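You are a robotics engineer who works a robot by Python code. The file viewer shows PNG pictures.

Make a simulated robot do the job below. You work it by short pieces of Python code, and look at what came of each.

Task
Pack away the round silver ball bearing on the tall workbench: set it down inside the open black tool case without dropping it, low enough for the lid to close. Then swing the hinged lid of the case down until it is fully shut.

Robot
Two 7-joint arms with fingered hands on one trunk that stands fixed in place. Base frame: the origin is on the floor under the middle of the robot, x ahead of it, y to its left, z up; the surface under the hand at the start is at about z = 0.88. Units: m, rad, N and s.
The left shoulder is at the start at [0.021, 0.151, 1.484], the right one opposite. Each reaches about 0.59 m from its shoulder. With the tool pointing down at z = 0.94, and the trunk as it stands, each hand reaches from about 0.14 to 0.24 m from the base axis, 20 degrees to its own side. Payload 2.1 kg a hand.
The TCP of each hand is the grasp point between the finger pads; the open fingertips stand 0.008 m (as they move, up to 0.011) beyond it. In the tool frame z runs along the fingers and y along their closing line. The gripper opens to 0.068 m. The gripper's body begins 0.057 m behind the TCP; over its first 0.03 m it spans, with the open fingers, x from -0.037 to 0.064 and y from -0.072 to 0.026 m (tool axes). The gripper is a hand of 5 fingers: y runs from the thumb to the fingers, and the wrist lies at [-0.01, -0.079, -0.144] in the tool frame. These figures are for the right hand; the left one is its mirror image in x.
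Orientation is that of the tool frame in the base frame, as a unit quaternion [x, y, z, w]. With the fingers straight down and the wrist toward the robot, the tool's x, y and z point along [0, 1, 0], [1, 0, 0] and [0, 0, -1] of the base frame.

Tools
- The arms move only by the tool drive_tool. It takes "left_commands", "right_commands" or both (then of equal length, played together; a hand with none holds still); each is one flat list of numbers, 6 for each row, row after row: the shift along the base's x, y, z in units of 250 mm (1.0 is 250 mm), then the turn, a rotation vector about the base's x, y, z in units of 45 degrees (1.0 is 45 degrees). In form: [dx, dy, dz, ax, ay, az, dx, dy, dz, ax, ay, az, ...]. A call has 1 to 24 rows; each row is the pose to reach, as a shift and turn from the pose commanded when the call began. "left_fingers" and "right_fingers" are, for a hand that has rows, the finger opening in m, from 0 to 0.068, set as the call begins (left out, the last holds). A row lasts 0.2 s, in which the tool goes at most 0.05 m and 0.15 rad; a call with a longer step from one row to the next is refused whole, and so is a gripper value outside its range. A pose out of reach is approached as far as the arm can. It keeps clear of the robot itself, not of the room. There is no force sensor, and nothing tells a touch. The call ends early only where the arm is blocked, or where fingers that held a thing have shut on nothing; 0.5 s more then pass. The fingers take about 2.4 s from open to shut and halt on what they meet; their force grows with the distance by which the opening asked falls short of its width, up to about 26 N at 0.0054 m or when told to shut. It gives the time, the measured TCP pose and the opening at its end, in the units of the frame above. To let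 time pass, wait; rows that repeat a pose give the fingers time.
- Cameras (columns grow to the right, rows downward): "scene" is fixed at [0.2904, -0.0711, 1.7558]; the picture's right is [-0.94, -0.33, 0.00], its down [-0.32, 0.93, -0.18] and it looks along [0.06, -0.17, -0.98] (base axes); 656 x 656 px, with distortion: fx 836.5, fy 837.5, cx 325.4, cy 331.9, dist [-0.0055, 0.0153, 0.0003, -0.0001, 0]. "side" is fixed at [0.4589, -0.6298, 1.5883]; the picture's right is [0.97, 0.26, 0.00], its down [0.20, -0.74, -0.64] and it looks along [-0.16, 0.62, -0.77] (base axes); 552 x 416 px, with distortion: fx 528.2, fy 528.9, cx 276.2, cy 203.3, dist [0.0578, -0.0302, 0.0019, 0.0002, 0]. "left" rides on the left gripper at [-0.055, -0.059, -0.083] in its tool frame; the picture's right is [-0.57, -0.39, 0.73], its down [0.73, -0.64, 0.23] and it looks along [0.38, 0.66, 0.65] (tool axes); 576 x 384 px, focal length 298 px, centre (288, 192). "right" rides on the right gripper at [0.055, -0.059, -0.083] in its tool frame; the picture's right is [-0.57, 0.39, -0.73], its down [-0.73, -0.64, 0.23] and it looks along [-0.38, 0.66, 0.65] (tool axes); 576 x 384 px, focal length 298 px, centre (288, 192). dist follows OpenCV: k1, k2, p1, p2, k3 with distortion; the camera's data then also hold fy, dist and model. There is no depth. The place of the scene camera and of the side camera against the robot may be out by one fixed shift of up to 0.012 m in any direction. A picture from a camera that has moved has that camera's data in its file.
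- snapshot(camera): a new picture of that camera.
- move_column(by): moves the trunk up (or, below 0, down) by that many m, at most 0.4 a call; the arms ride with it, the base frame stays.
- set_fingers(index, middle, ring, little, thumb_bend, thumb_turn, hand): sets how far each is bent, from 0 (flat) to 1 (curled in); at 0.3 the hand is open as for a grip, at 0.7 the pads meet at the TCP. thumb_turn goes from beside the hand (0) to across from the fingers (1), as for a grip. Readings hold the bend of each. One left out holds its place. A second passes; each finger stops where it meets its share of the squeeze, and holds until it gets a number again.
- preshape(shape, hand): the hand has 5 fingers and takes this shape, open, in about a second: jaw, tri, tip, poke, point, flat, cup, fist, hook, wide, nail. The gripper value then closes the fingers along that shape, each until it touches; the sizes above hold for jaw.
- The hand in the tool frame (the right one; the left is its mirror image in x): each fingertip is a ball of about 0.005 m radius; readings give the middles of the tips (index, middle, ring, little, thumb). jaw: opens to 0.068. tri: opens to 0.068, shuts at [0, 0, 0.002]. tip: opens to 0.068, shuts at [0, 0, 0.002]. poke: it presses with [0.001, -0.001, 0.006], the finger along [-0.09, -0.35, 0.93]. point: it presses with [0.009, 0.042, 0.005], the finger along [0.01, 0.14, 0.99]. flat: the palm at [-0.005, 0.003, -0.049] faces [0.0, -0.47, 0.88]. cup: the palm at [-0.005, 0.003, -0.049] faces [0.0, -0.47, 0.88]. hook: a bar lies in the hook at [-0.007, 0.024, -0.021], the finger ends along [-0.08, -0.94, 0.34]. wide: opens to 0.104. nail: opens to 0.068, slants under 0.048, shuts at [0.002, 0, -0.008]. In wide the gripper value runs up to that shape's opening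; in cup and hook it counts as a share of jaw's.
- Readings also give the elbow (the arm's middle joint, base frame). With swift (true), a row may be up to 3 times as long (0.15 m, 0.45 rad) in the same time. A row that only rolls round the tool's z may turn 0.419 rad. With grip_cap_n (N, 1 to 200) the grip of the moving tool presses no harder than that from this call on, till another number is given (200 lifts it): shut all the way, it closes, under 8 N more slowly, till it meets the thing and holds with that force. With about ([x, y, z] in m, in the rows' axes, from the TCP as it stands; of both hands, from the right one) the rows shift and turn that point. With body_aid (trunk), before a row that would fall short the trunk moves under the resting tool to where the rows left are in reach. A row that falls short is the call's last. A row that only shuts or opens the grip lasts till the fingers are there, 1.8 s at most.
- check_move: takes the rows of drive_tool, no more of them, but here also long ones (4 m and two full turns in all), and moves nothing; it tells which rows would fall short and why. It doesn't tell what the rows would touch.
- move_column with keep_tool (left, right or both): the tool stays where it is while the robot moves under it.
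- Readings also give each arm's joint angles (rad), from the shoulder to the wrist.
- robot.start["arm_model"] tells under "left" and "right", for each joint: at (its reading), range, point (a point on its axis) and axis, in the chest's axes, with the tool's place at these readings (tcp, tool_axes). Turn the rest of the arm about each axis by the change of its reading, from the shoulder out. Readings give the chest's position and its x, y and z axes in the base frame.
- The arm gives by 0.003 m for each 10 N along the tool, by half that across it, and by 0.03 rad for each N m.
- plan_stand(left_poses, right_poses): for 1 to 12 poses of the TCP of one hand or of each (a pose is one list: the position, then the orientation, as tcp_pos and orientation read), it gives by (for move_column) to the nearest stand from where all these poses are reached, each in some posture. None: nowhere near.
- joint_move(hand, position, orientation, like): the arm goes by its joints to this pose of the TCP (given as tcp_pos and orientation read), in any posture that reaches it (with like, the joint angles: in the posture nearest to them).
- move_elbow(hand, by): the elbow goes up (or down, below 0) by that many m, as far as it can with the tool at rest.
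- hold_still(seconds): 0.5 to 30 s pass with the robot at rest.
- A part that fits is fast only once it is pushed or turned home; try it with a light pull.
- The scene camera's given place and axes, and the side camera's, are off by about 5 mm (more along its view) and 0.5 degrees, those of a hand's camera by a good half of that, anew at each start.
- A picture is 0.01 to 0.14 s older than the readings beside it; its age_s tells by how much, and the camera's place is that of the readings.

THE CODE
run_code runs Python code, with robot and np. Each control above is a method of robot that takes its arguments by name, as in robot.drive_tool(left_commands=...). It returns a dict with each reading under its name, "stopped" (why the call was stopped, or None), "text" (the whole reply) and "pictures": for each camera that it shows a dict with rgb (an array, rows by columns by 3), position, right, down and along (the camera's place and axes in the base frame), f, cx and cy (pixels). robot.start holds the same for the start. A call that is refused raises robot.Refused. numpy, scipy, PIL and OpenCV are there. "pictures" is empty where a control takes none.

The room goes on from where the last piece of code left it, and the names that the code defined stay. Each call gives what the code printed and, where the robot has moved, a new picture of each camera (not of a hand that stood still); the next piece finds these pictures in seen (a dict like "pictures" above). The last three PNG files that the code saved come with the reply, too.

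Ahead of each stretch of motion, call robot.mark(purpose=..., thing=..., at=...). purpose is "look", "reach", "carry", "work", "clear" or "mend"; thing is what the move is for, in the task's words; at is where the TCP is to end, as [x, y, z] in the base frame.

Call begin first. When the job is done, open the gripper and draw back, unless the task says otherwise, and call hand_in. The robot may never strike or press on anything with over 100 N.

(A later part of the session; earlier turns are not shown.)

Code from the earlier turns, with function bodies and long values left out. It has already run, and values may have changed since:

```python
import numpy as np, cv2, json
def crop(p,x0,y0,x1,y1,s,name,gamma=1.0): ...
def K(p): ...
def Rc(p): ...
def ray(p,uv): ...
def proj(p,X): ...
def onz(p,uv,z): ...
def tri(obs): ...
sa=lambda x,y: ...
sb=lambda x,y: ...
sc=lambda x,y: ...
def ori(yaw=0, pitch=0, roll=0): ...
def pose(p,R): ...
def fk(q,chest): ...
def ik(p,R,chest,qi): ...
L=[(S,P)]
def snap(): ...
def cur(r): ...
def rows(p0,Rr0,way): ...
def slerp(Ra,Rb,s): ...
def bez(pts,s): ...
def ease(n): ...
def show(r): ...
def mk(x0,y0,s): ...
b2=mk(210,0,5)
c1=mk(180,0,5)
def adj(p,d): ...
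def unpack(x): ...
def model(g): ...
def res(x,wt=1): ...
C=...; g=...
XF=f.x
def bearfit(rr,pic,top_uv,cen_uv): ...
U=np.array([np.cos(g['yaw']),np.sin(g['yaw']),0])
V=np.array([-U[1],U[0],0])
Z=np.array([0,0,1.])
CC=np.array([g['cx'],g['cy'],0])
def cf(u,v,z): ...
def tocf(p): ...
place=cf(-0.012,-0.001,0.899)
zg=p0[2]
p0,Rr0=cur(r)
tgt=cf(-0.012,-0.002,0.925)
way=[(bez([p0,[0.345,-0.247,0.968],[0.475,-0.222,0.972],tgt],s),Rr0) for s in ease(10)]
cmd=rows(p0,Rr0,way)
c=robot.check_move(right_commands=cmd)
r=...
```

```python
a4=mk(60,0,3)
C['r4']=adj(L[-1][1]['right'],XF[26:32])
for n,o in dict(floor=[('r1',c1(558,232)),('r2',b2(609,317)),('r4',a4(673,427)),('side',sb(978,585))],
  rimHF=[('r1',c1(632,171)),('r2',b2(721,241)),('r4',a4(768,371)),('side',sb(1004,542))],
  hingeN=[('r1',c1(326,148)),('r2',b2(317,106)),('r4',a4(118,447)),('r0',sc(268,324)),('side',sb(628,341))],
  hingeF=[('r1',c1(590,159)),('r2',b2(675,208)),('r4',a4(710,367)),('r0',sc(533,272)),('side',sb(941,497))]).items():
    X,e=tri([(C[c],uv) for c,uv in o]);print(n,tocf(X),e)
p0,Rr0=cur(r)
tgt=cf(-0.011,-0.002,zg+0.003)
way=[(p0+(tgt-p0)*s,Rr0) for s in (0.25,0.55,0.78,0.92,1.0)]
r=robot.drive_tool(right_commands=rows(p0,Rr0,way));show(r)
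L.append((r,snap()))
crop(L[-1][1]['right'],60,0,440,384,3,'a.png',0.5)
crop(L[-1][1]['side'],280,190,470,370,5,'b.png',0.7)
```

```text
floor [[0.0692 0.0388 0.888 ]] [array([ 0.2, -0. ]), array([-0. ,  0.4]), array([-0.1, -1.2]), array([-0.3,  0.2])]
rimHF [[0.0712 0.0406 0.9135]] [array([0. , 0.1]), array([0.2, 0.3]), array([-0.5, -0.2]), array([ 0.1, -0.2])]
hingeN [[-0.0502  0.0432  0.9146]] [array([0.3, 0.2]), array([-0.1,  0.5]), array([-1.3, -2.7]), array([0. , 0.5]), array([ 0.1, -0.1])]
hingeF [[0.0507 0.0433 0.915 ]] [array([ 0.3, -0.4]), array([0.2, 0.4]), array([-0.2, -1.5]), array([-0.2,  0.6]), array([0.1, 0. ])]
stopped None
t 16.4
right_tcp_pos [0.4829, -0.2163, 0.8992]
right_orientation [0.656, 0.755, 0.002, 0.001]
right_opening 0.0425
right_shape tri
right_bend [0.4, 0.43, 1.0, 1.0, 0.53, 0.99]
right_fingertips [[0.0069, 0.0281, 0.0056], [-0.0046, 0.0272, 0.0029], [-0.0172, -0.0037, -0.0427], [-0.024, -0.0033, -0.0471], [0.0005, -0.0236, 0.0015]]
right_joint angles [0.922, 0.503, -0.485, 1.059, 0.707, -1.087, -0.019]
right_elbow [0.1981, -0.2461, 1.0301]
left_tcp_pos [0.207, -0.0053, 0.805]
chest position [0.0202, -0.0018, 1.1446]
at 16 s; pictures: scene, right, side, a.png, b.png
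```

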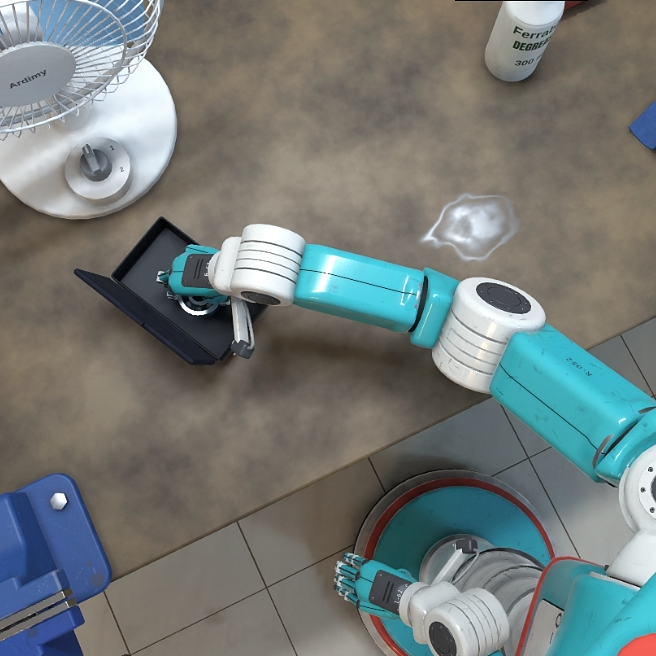

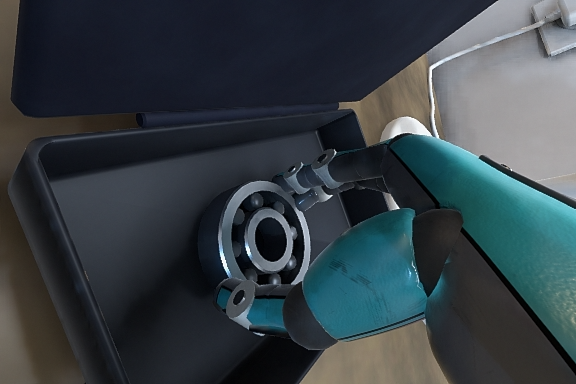

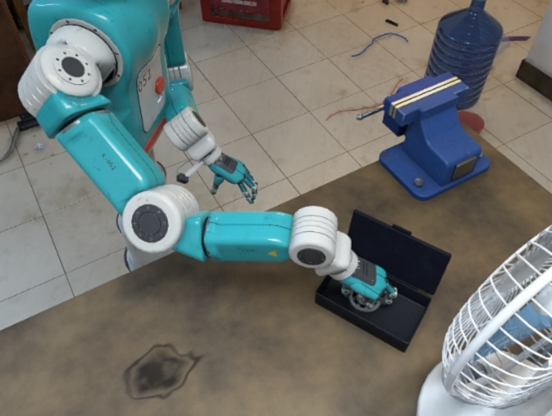

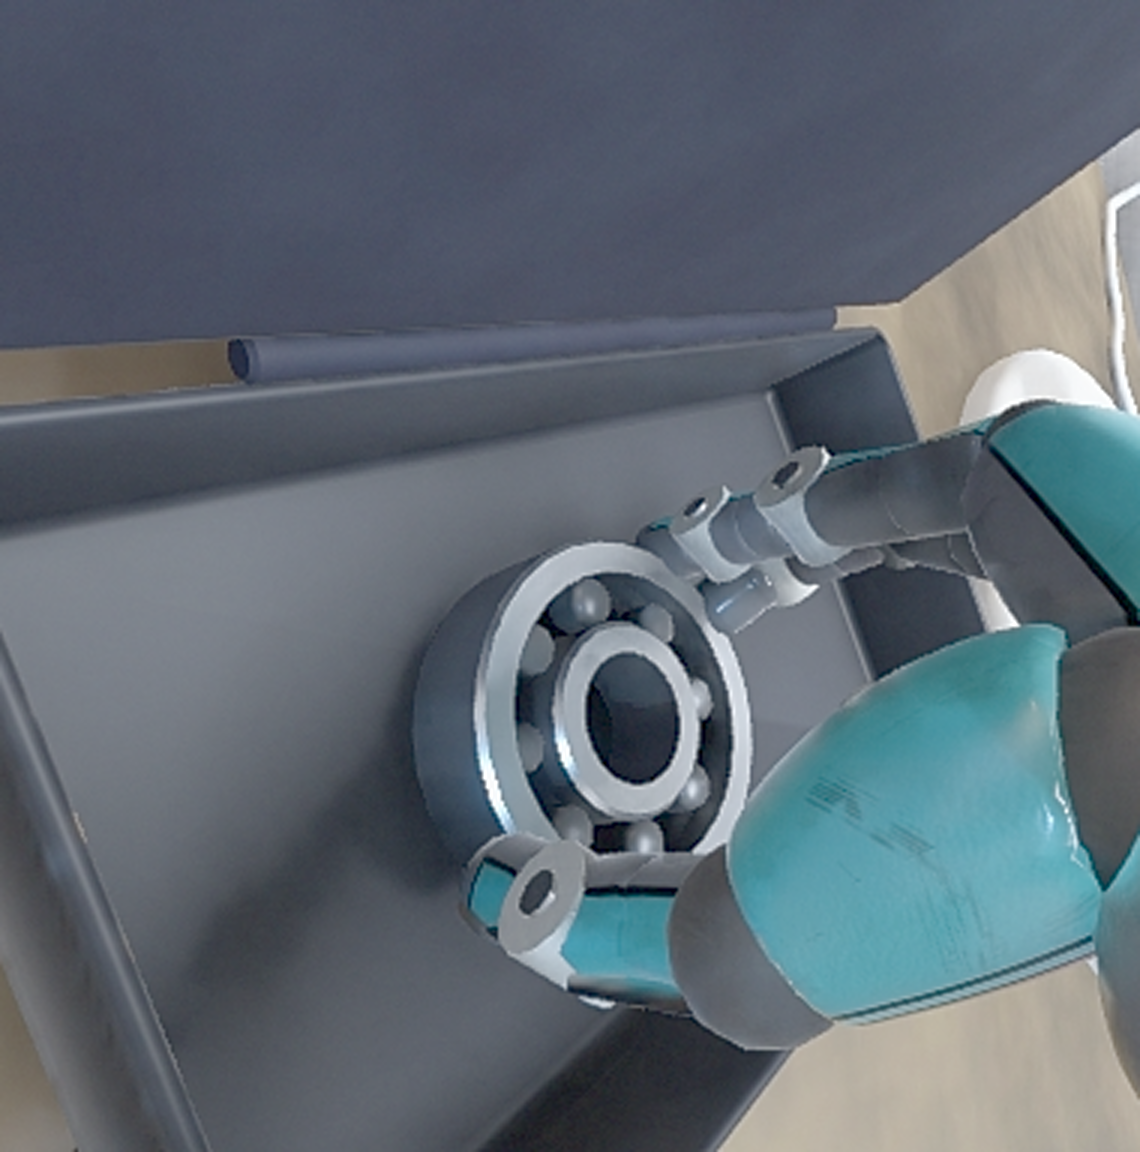

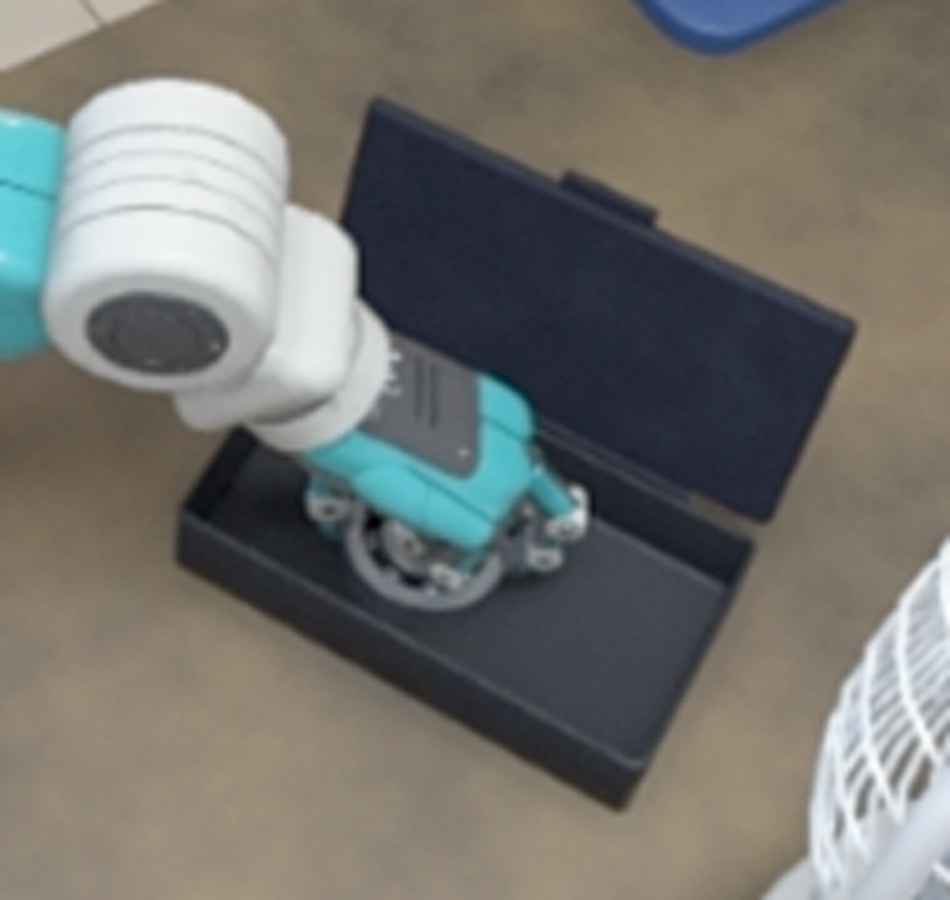

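```python
p0,Rr0=cur(r)
up=cf(-0.014,-0.002,0.95)
robot.mark(purpose="clear",thing="round silver ball bearing",at=[float(x) for x in up])
r=robot.drive_tool(right_commands=[0.0]*6,right_fingers=0.061);show(r)
if r['right_opening']>0.055:
    p0,Rr0=cur(r)
    way=[(bez([p0,p0+[0,0,0.025],up],s),Rr0) for s in (0.12,0.4,0.72,1)]
    r=robot.drive_tool(right_commands=rows(p0,Rr0,way));show(r)
L.append((r,snap()))
crop(L[-1][1]['right'],60,0,440,384,3,'a.png',0.5)
crop(L[-1][1]['side'],280,190,470,370,5,'b.png',0.7)
```

```text
stopped None
t 17.7
right_tcp_pos [0.483, -0.2158, 0.8981]
right_orientation [0.656, 0.755, 0.002, 0.001]
right_opening 0.0642
right_shape tri
right_bend [0.35, 0.34, 0.97, 0.98, 0.32, 0.97]
right_fingertips [[0.0052, 0.0314, 0.0042], [-0.0058, 0.0354, 0.0025], [-0.0171, -0.0041, -0.0386], [-0.0231, -0.0046, -0.0416], [0.0005, -0.0359, 0.0024]]
right_joint angles [0.922, 0.499, -0.487, 1.054, 0.705, -1.086, -0.019]
right_elbow [0.1987, -0.2425, 1.0303]
left_tcp_pos [0.2072, -0.0053, 0.8049]
chest position [0.0202, -0.0017, 1.1445]
stopped None
t 18.9
right_tcp_pos [0.4791, -0.2178, 0.9507]
right_orientation [0.656, 0.755, 0.002, 0.001]
right_opening 0.064
right_shape tri
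right_bend [0.34, 0.34, 0.95, 0.96, 0.33, 0.97]
right_fingertips [[0.0058, 0.033, 0.0037], [-0.0058, 0.0354, 0.0025], [-0.0166, -0.0048, -0.0371], [-0.0239, -0.0058, -0.0411], [0.0005, -0.0359, 0.0024]]
right_joint angles [0.988, 0.55, -0.466, 1.203, 0.723, -1.271, 0.042]
right_elbow [0.2026, -0.2548, 1.045]
left_tcp_pos [0.2072, -0.0052, 0.8049]
chest position [0.0202, -0.0017, 1.1445]
at 19 s; pictures: scene, right, side, a.png, b.png
```

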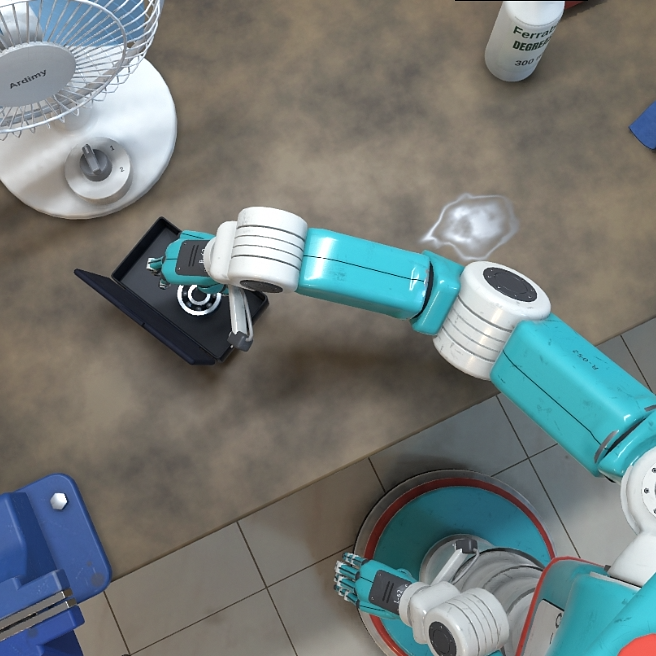

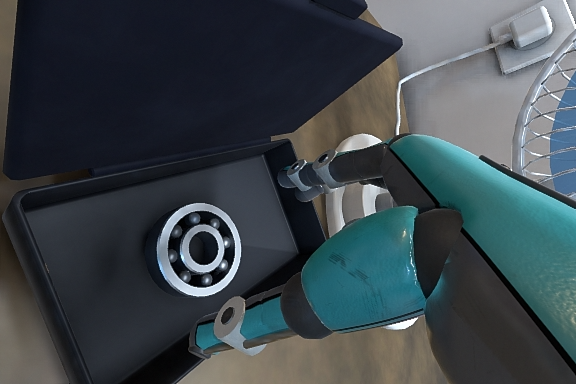

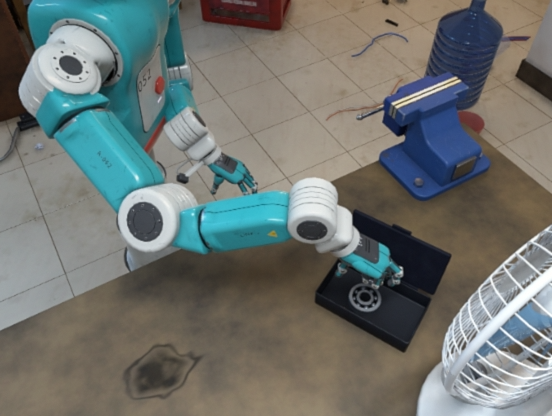

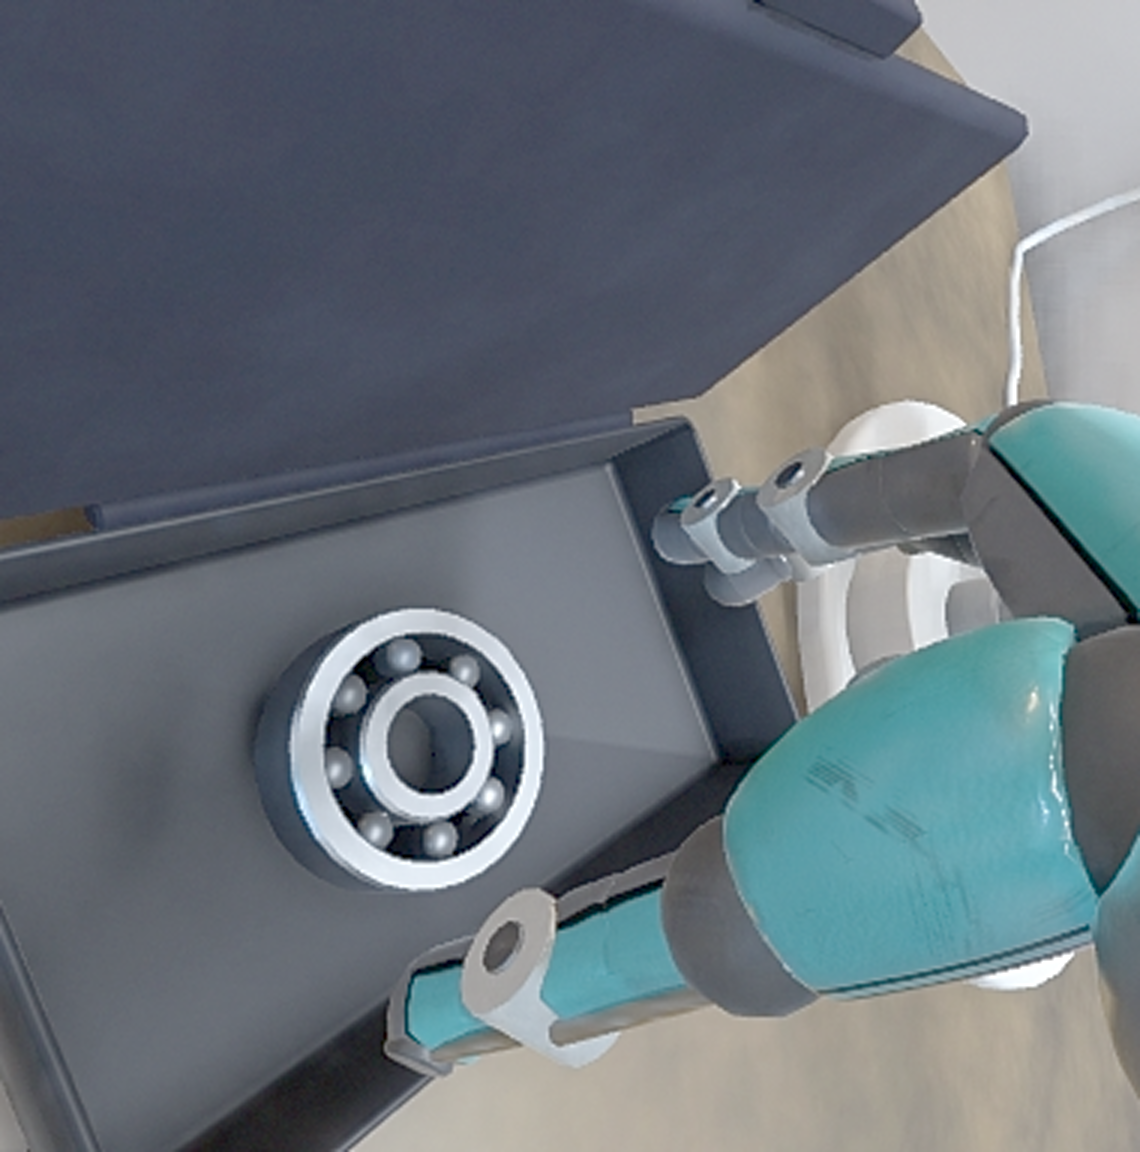

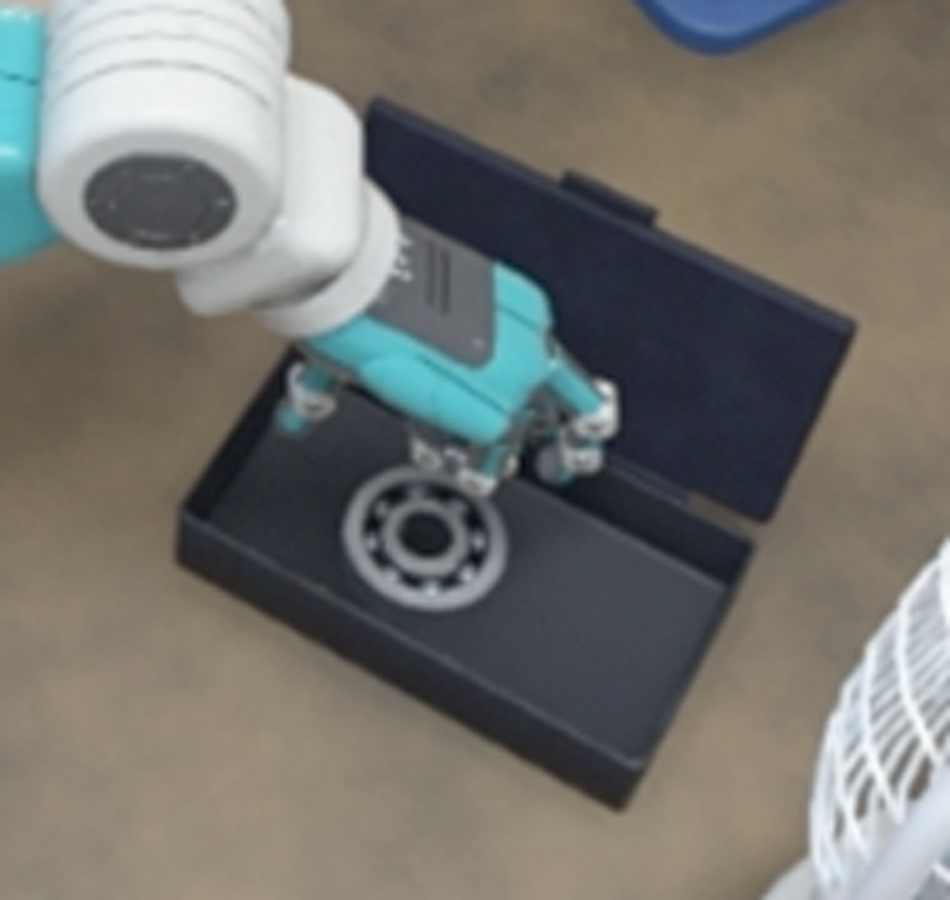

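```python
C['r6']=adj(L[-1][1]['right'],XF[26:32])
for n,o in dict(tabN=[('side',sb(817,171)),('r0',sc(513,81)),('scene',sa(330,502))],tabF=[('side',sb(907,209)),('r0',sc(587,78)),('r6',a4(922,18))],lidF=[('side',sb(1105,323)),('r0',sc(713,87)),('r6',a4(1029,120))],bear=[('r6',a4(431,741)),('side',mk(280,190,5)(426,536))]).items():
    X,e=tri([(C[c],uv) for c,uv in o]);print(n,tocf(X),e)
HV,HZ=0.0433,0.915
RL=ori(27)
T=np.array(r['right_fingertips'])
off=np.c_[RL.apply(T)@U,RL.apply(T)@V,RL.apply(T)@Z];print(off)
def lidpt(th,rad,n):
    t=np.radians(th);return HV-rad*np.cos(t)+n*np.sin(t),HZ+rad*np.sin(t)+n*np.cos(t)
def tcp_for(th,rad=0.069,n=0.009,u=-0.022):
    v,z=lidpt(th,rad,n);return cf(*(np.array([u,v,z])-off[1]))
beh=tcp_for(103,0.072,0.018);print(beh,tocf(beh))
p0,Rr0=cur(r);b=tocf(beh)[0]
W=[(-0.018,-0.003,0.964),(-0.027,-0.002,0.99),(-0.037,0.003,1.014),(-0.045,0.018,1.027),(b[0],0.04,1.028),(b[0],b[1]-0.003,1.02),(b[0],b[1]+0.002,1.005),(b[0],b[1]+0.001,0.992),b]
ss=[0.08,0.3,0.55,0.8,0.95,1,1,1,1]
way1=[(cf(*w),slerp(Rr0,RL,s)) for w,s in zip(W,ss)]
way2=[(tcp_for(t),RL) for t in (103,90,75,60,45,30,15,0)]
print(tocf(np.array([w[0] for w in way2])))
print(robot.check_move(right_commands=rows(p0,Rr0,way1+way2))['text'])
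```

```text
tabN [[-0.0137  0.0632  1.0033]] [array([-0.3, -0.3]), array([-0.2,  0.5]), array([-1. , -0.3])]
tabF [[0.0133 0.0625 1.0042]] [array([-0.2,  0.5]), array([0.4, 0.4]), array([-0.5, -4.3])]
lidF [[0.0714 0.0612 0.9982]] [array([-0.,  0.]), array([ 0., -0.]), array([-0. , -0.1])]
bear [[-0.0102 -0.0009  0.8999]] [array([-0. ,  0.1]), array([ 0., -0.])]
[[ 0.0192  0.0275 -0.0037]
 [ 0.0291  0.021  -0.0025]
 [ 0.0084 -0.0151  0.0371]
 [ 0.0128 -0.021   0.0411]
 [-0.0257 -0.0251 -0.0024]]
[ 0.4627 -0.1497  0.9836] [[-0.0511  0.0561  0.9836]]
[[-0.0511  0.0466  0.9827]
 [-0.0511  0.0313  0.9865]
 [-0.0511  0.0132  0.9865]
 [-0.0511 -0.0044  0.9818]
 [-0.0511 -0.0201  0.9727]
 [-0.0511 -0.0329  0.9598]
 [-0.0511 -0.042   0.9441]
 [-0.0511 -0.0467  0.9265]]
every row is in reach
right fingertips at the last pose, as now bent (base frame): [[0.458, -0.227, 0.922], [0.465, -0.236, 0.923], [0.434, -0.264, 0.963], [0.436, -0.271, 0.967], [0.399, -0.263, 0.924]]
at 19 s; pictures: scene, side
```

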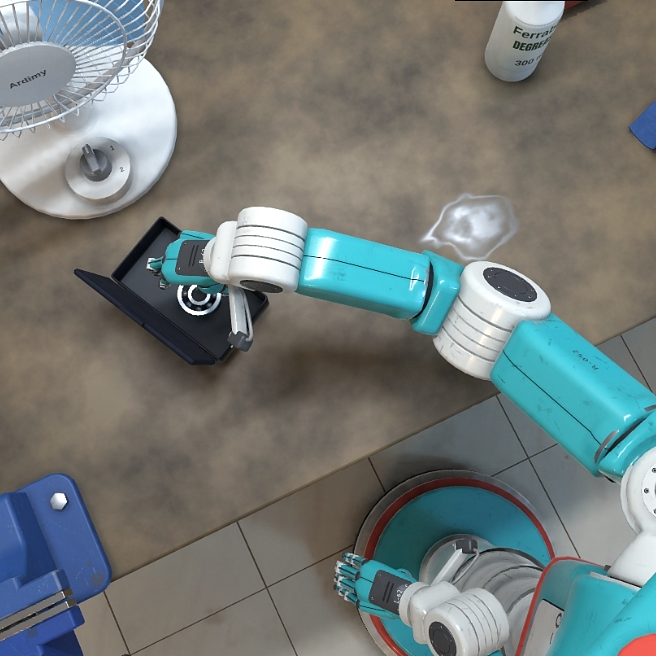

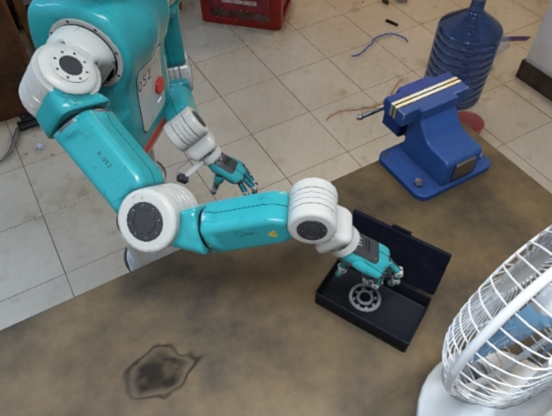

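```python
UC=-0.008
beh=tcp_for(103,0.072,0.020,UC);b=tocf(beh)[0];print(b)
robot.mark(purpose="reach",thing="hinged lid of the tool case",at=[float(x) for x in beh])
W=[(-0.017,-0.003,0.964),(-0.022,-0.003,0.99),(-0.028,0.002,1.015),(-0.034,0.018,1.028),(b[0],0.04,1.029),(b[0],b[1]-0.002,1.021),(b[0],b[1]+0.002,1.006),(b[0],b[1]+0.001,0.992),b]
way1=[(cf(*w),slerp(Rr0,RL,s)) for w,s in zip(W,ss)]
r=robot.drive_tool(right_commands=rows(p0,Rr0,way1));show(r);print(tocf(cur(r)[0]))
L.append((r,snap()))
crop(L[-1][1]['right'],60,0,440,384,3,'a.png',0.5)
crop(L[-1][1]['side'],280,160,470,370,5,'b.png',0.7)
crop(L[-1][1]['scene'],60,200,300,400,4,'c.png',0.7)
```

```text
[-0.0371  0.058   0.9832]
stopped None
t 21.2
right_tcp_pos [0.4775, -0.1506, 0.9816]
right_orientation [0.525, 0.851, 0.001, -0.002]
right_opening 0.0639
right_shape tri
right_bend [0.34, 0.34, 0.95, 0.96, 0.33, 0.97]
right_fingertips [[0.005, 0.033, 0.0035], [-0.0058, 0.0354, 0.0025], [-0.0166, -0.0048, -0.0371], [-0.0239, -0.0058, -0.0411], [0.0005, -0.0359, 0.0024]]
right_joint angles [1.098, 0.445, -0.51, 1.213, 0.853, -1.382, -0.155]
right_elbow [0.2218, -0.2338, 1.057]
left_tcp_pos [0.2071, -0.0052, 0.8049]
chest position [0.0203, -0.0015, 1.1445]
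[[-0.0368  0.0598  0.9816]]
at 21 s; pictures: scene, right, side, a.png, b.png, c.png
```

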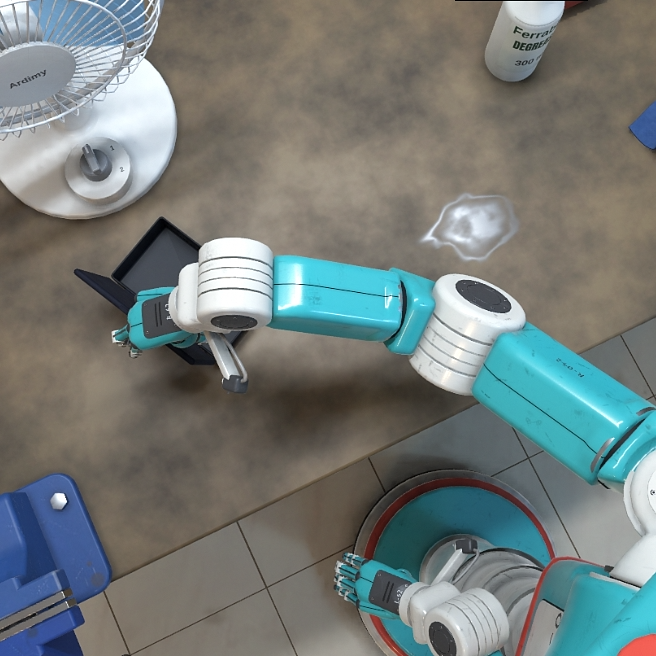

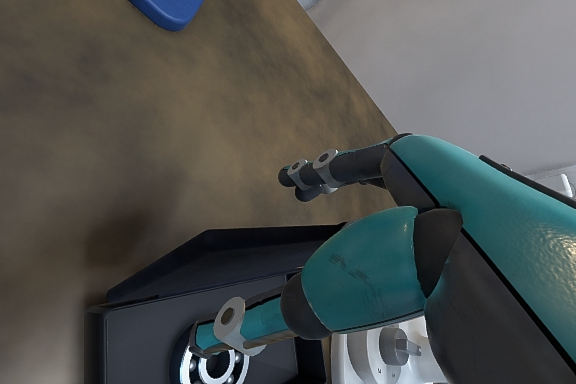

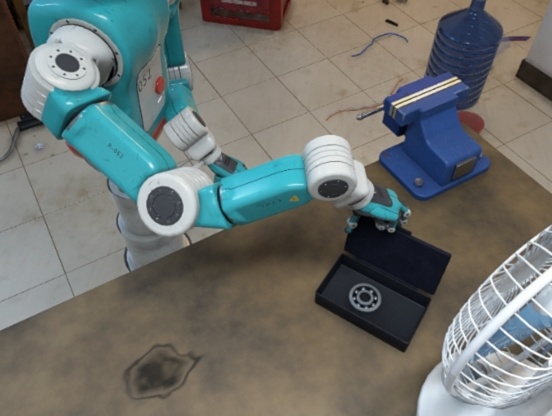

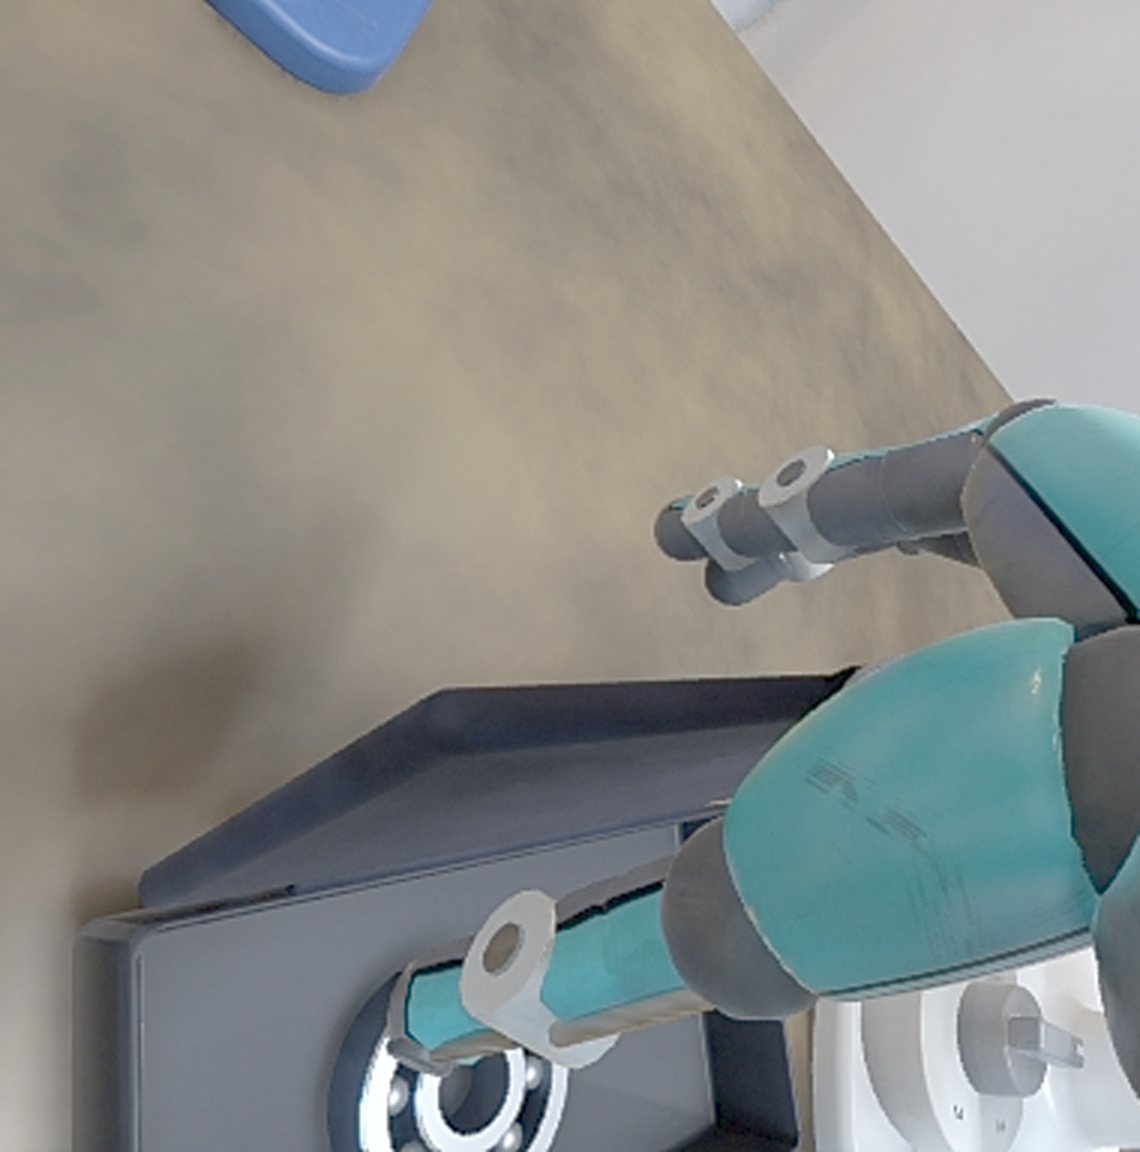

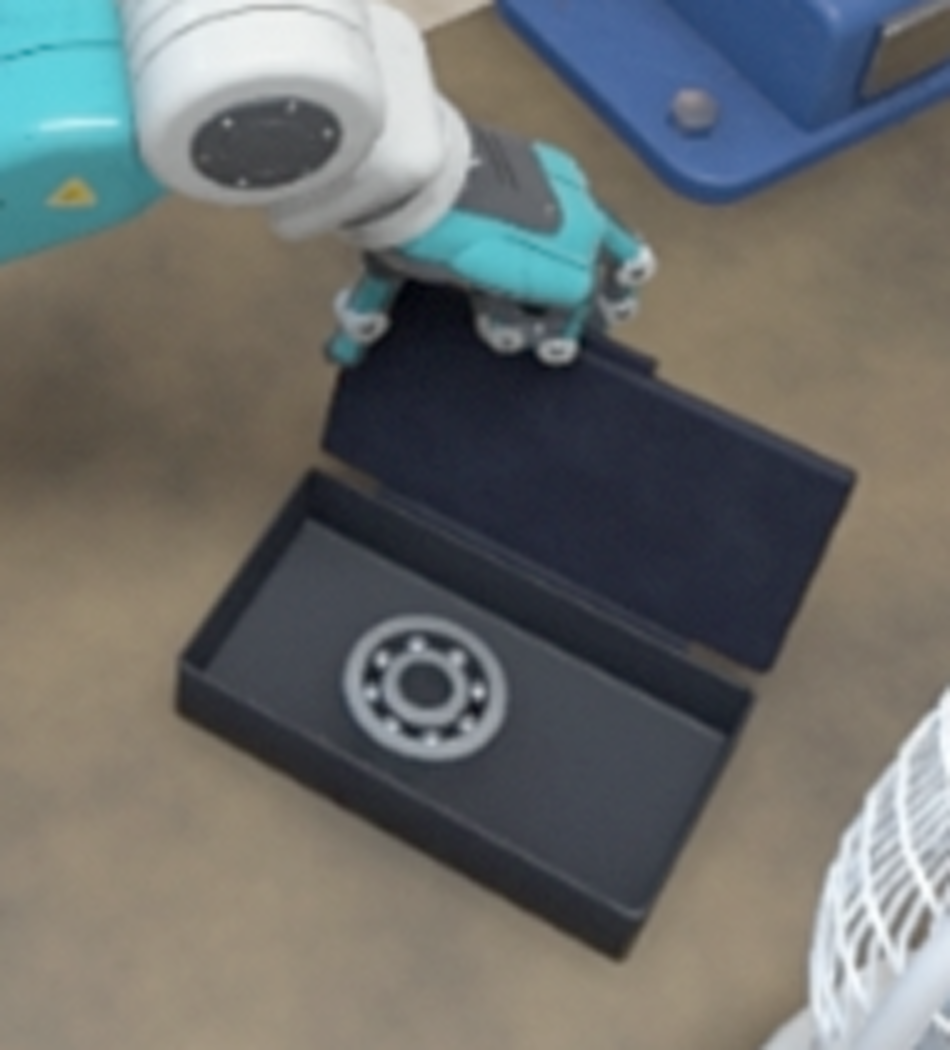

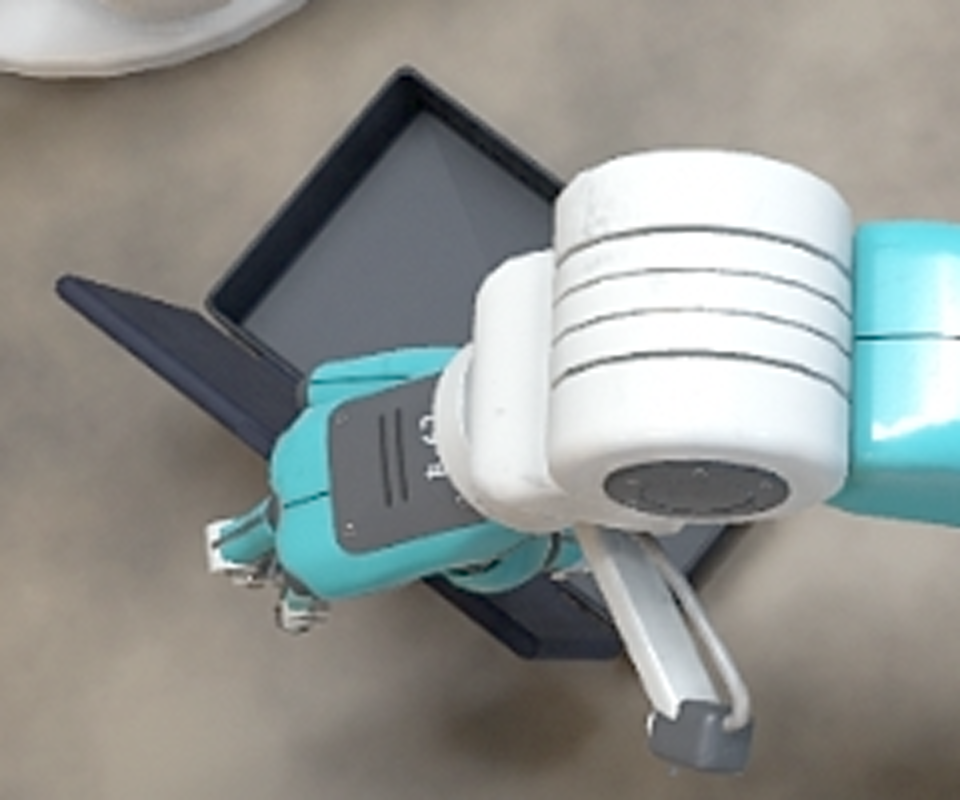

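```python
endp=tcp_for(0,0.069,0.008,UC)
robot.mark(purpose="work",thing="hinged lid of the tool case",at=[float(x) for x in endp])
p0,Rr0=cur(r)
way=[(tcp_for(t,0.070,0.009,UC),Rr0) for t in (106,100,93,85,77)]
r=robot.drive_tool(right_commands=rows(p0,Rr0,way));show(r);print(tocf(cur(r)[0]))
L.append((r,snap()))
def three():
    crop(L[-1][1]['right'],60,0,440,384,3,'a.png',0.5)
    crop(L[-1][1]['side'],280,160,470,370,5,'b.png',0.7)
    crop(L[-1][1]['scene'],60,200,300,400,4,'c.png',0.7)
three()
```

```text
stopped None
t 22.5
right_tcp_pos [0.4632, -0.1951, 0.9887]
right_orientation [0.524, 0.852, 0.001, -0.002]
right_opening 0.0639
right_shape tri
right_bend [0.34, 0.34, 0.95, 0.96, 0.33, 0.97]
right_fingertips [[0.005, 0.033, 0.0035], [-0.005, 0.0363, 0.0035], [-0.0166, -0.0048, -0.0371], [-0.0239, -0.0058, -0.0411], [0.0005, -0.0359, 0.0024]]
right_joint angles [1.058, 0.567, -0.438, 1.271, 0.939, -1.424, -0.23]
right_elbow [0.2071, -0.2588, 1.0571]
left_tcp_pos [0.2071, -0.0054, 0.8049]
chest position [0.0202, -0.0019, 1.1445]
[[-0.0366  0.0131  0.9887]]
at 23 s; pictures: scene, right, side, a.png, b.png, c.png
```

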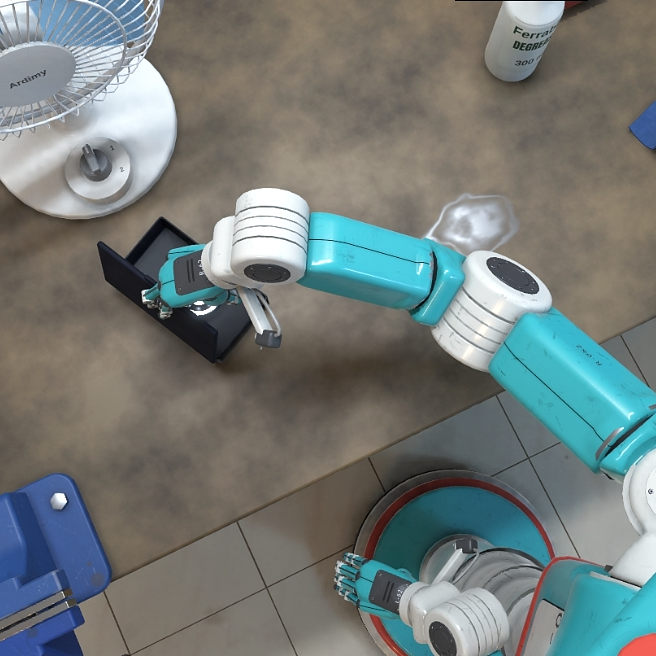

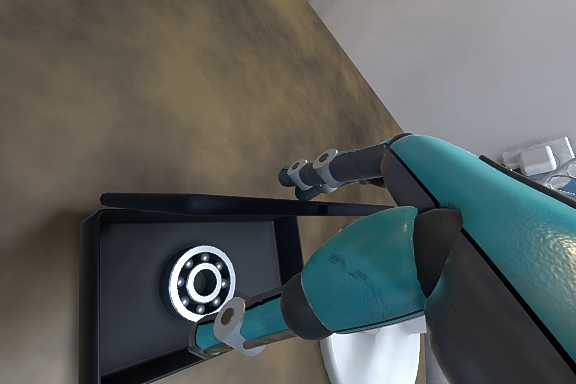

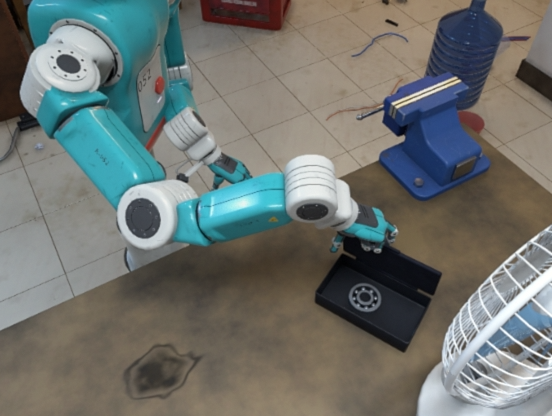

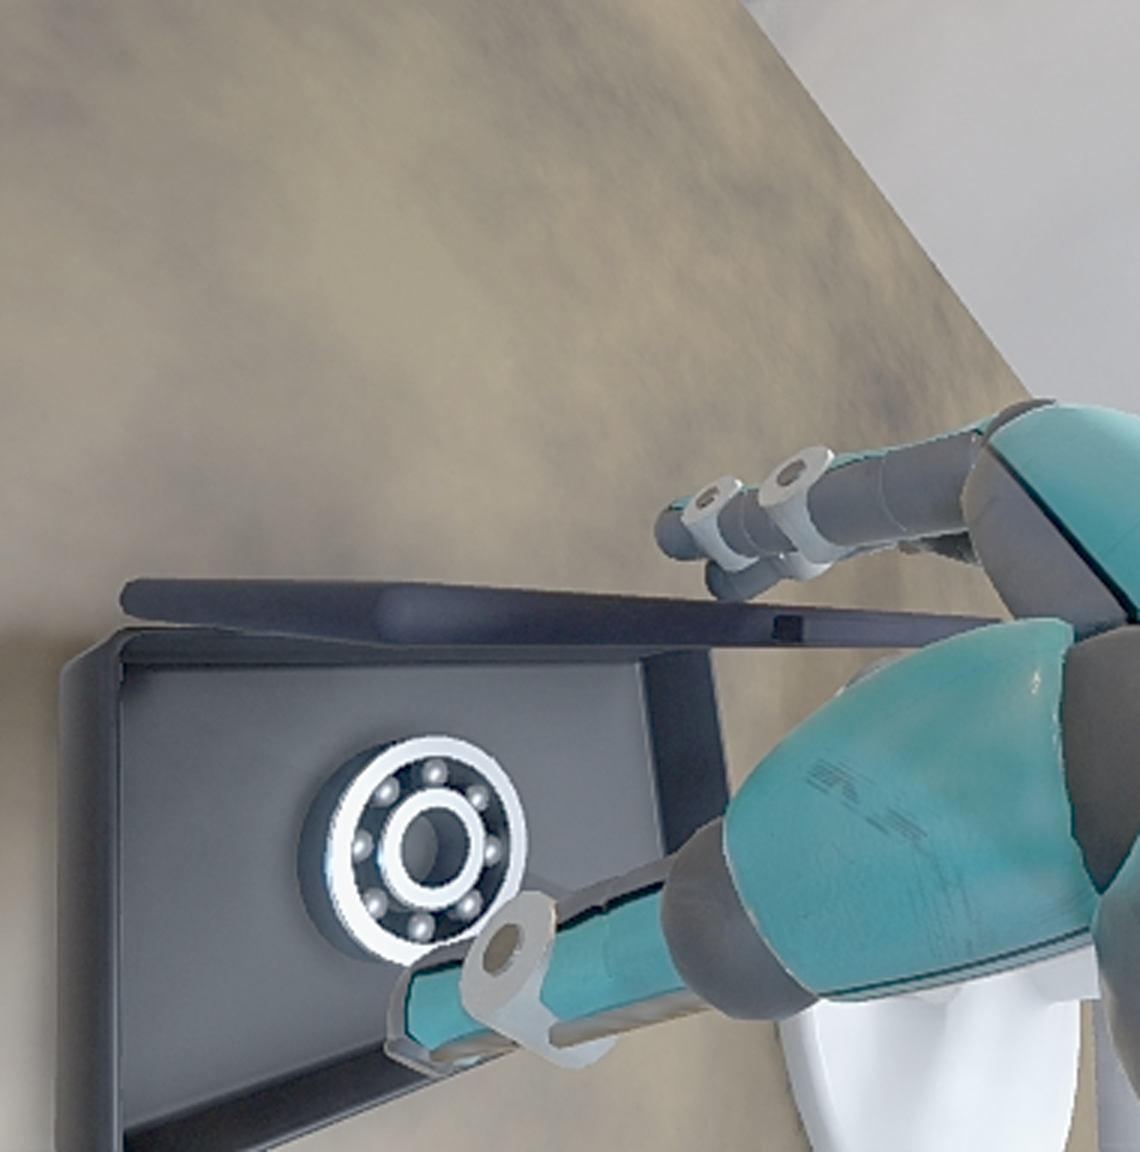

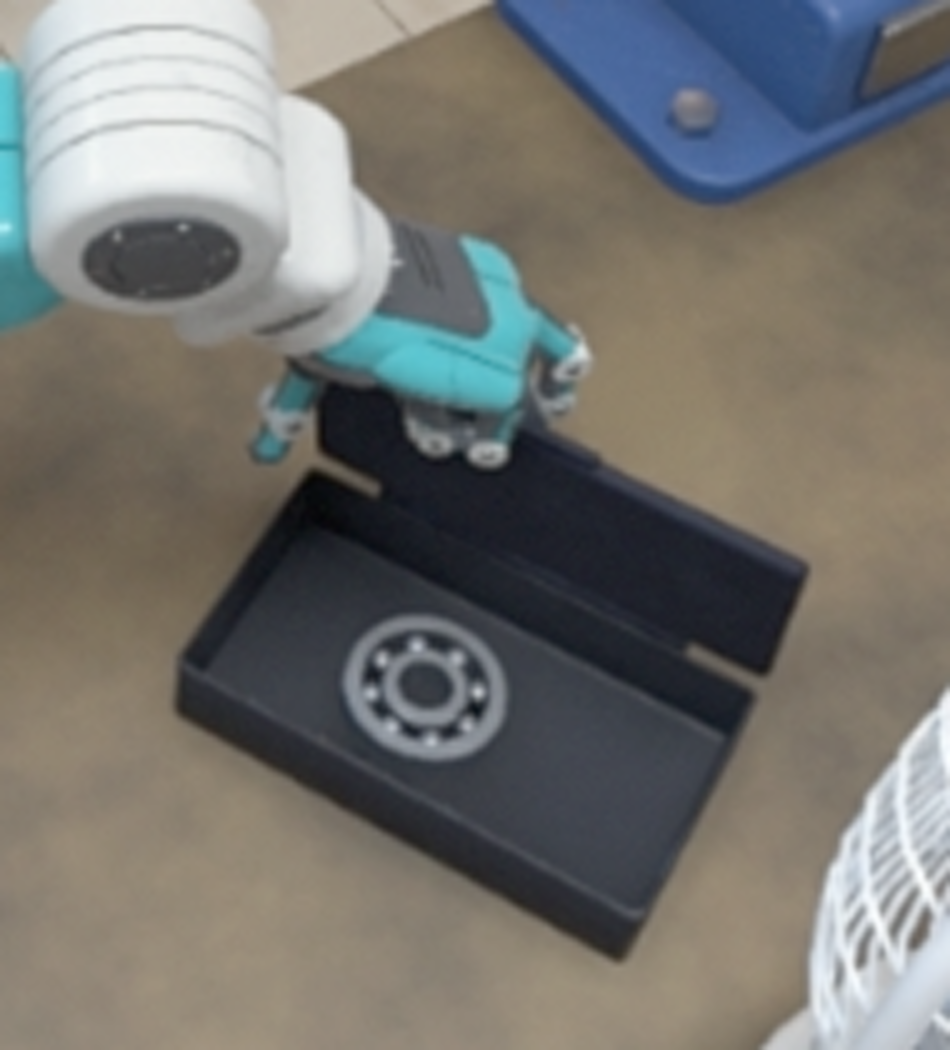

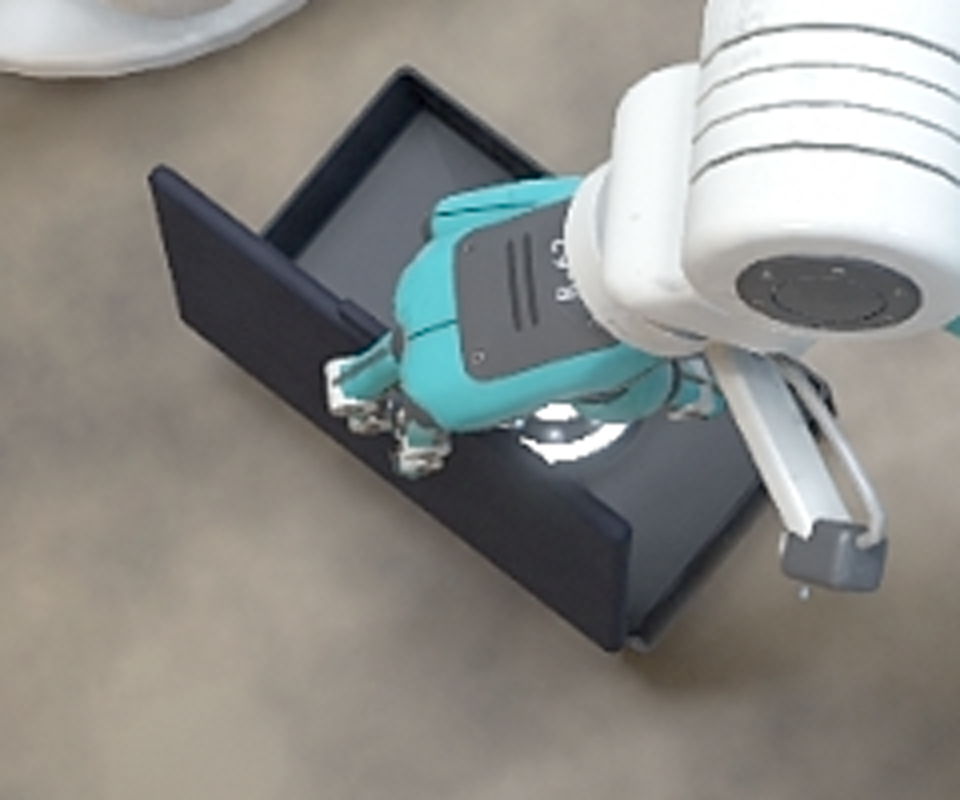

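```python
p0,Rr0=cur(r)
way=[(tcp_for(t,0.070,n,UC),Rr0) for t,n in ((71,.009),(62,.009),(52,.009),(42,.009),(32,.009),(23,.009),(15,.009),(8,.0085),(3,.008),(0,.0075))]
r=robot.drive_tool(right_commands=rows(p0,Rr0,way));show(r);print(tocf(cur(r)[0]),tocf(way[-1][0]))
L.append((r,snap()));three()
```

```text
stopped None
t 24.9
right_tcp_pos [0.4439, -0.2511, 0.926]
right_orientation [0.524, 0.852, 0.001, -0.002]
right_opening 0.0637
right_shape tri
right_bend [0.34, 0.34, 0.95, 0.96, 0.33, 0.97]
right_fingertips [[0.005, 0.033, 0.0035], [-0.0058, 0.0346, 0.0034], [-0.0166, -0.0048, -0.0371], [-0.0239, -0.0058, -0.0411], [0.0005, -0.0359, 0.0024]]
right_joint angles [0.841, 0.684, -0.346, 1.208, 1.038, -1.26, -0.45]
right_elbow [0.1725, -0.2817, 1.035]
left_tcp_pos [0.2072, -0.0053, 0.8049]
chest position [0.02, -0.0021, 1.1445]
[[-0.0376 -0.0461  0.926 ]] [[-0.0371 -0.0477  0.925 ]]
at 25 s; pictures: scene, right, side, a.png, b.png, c.png
```

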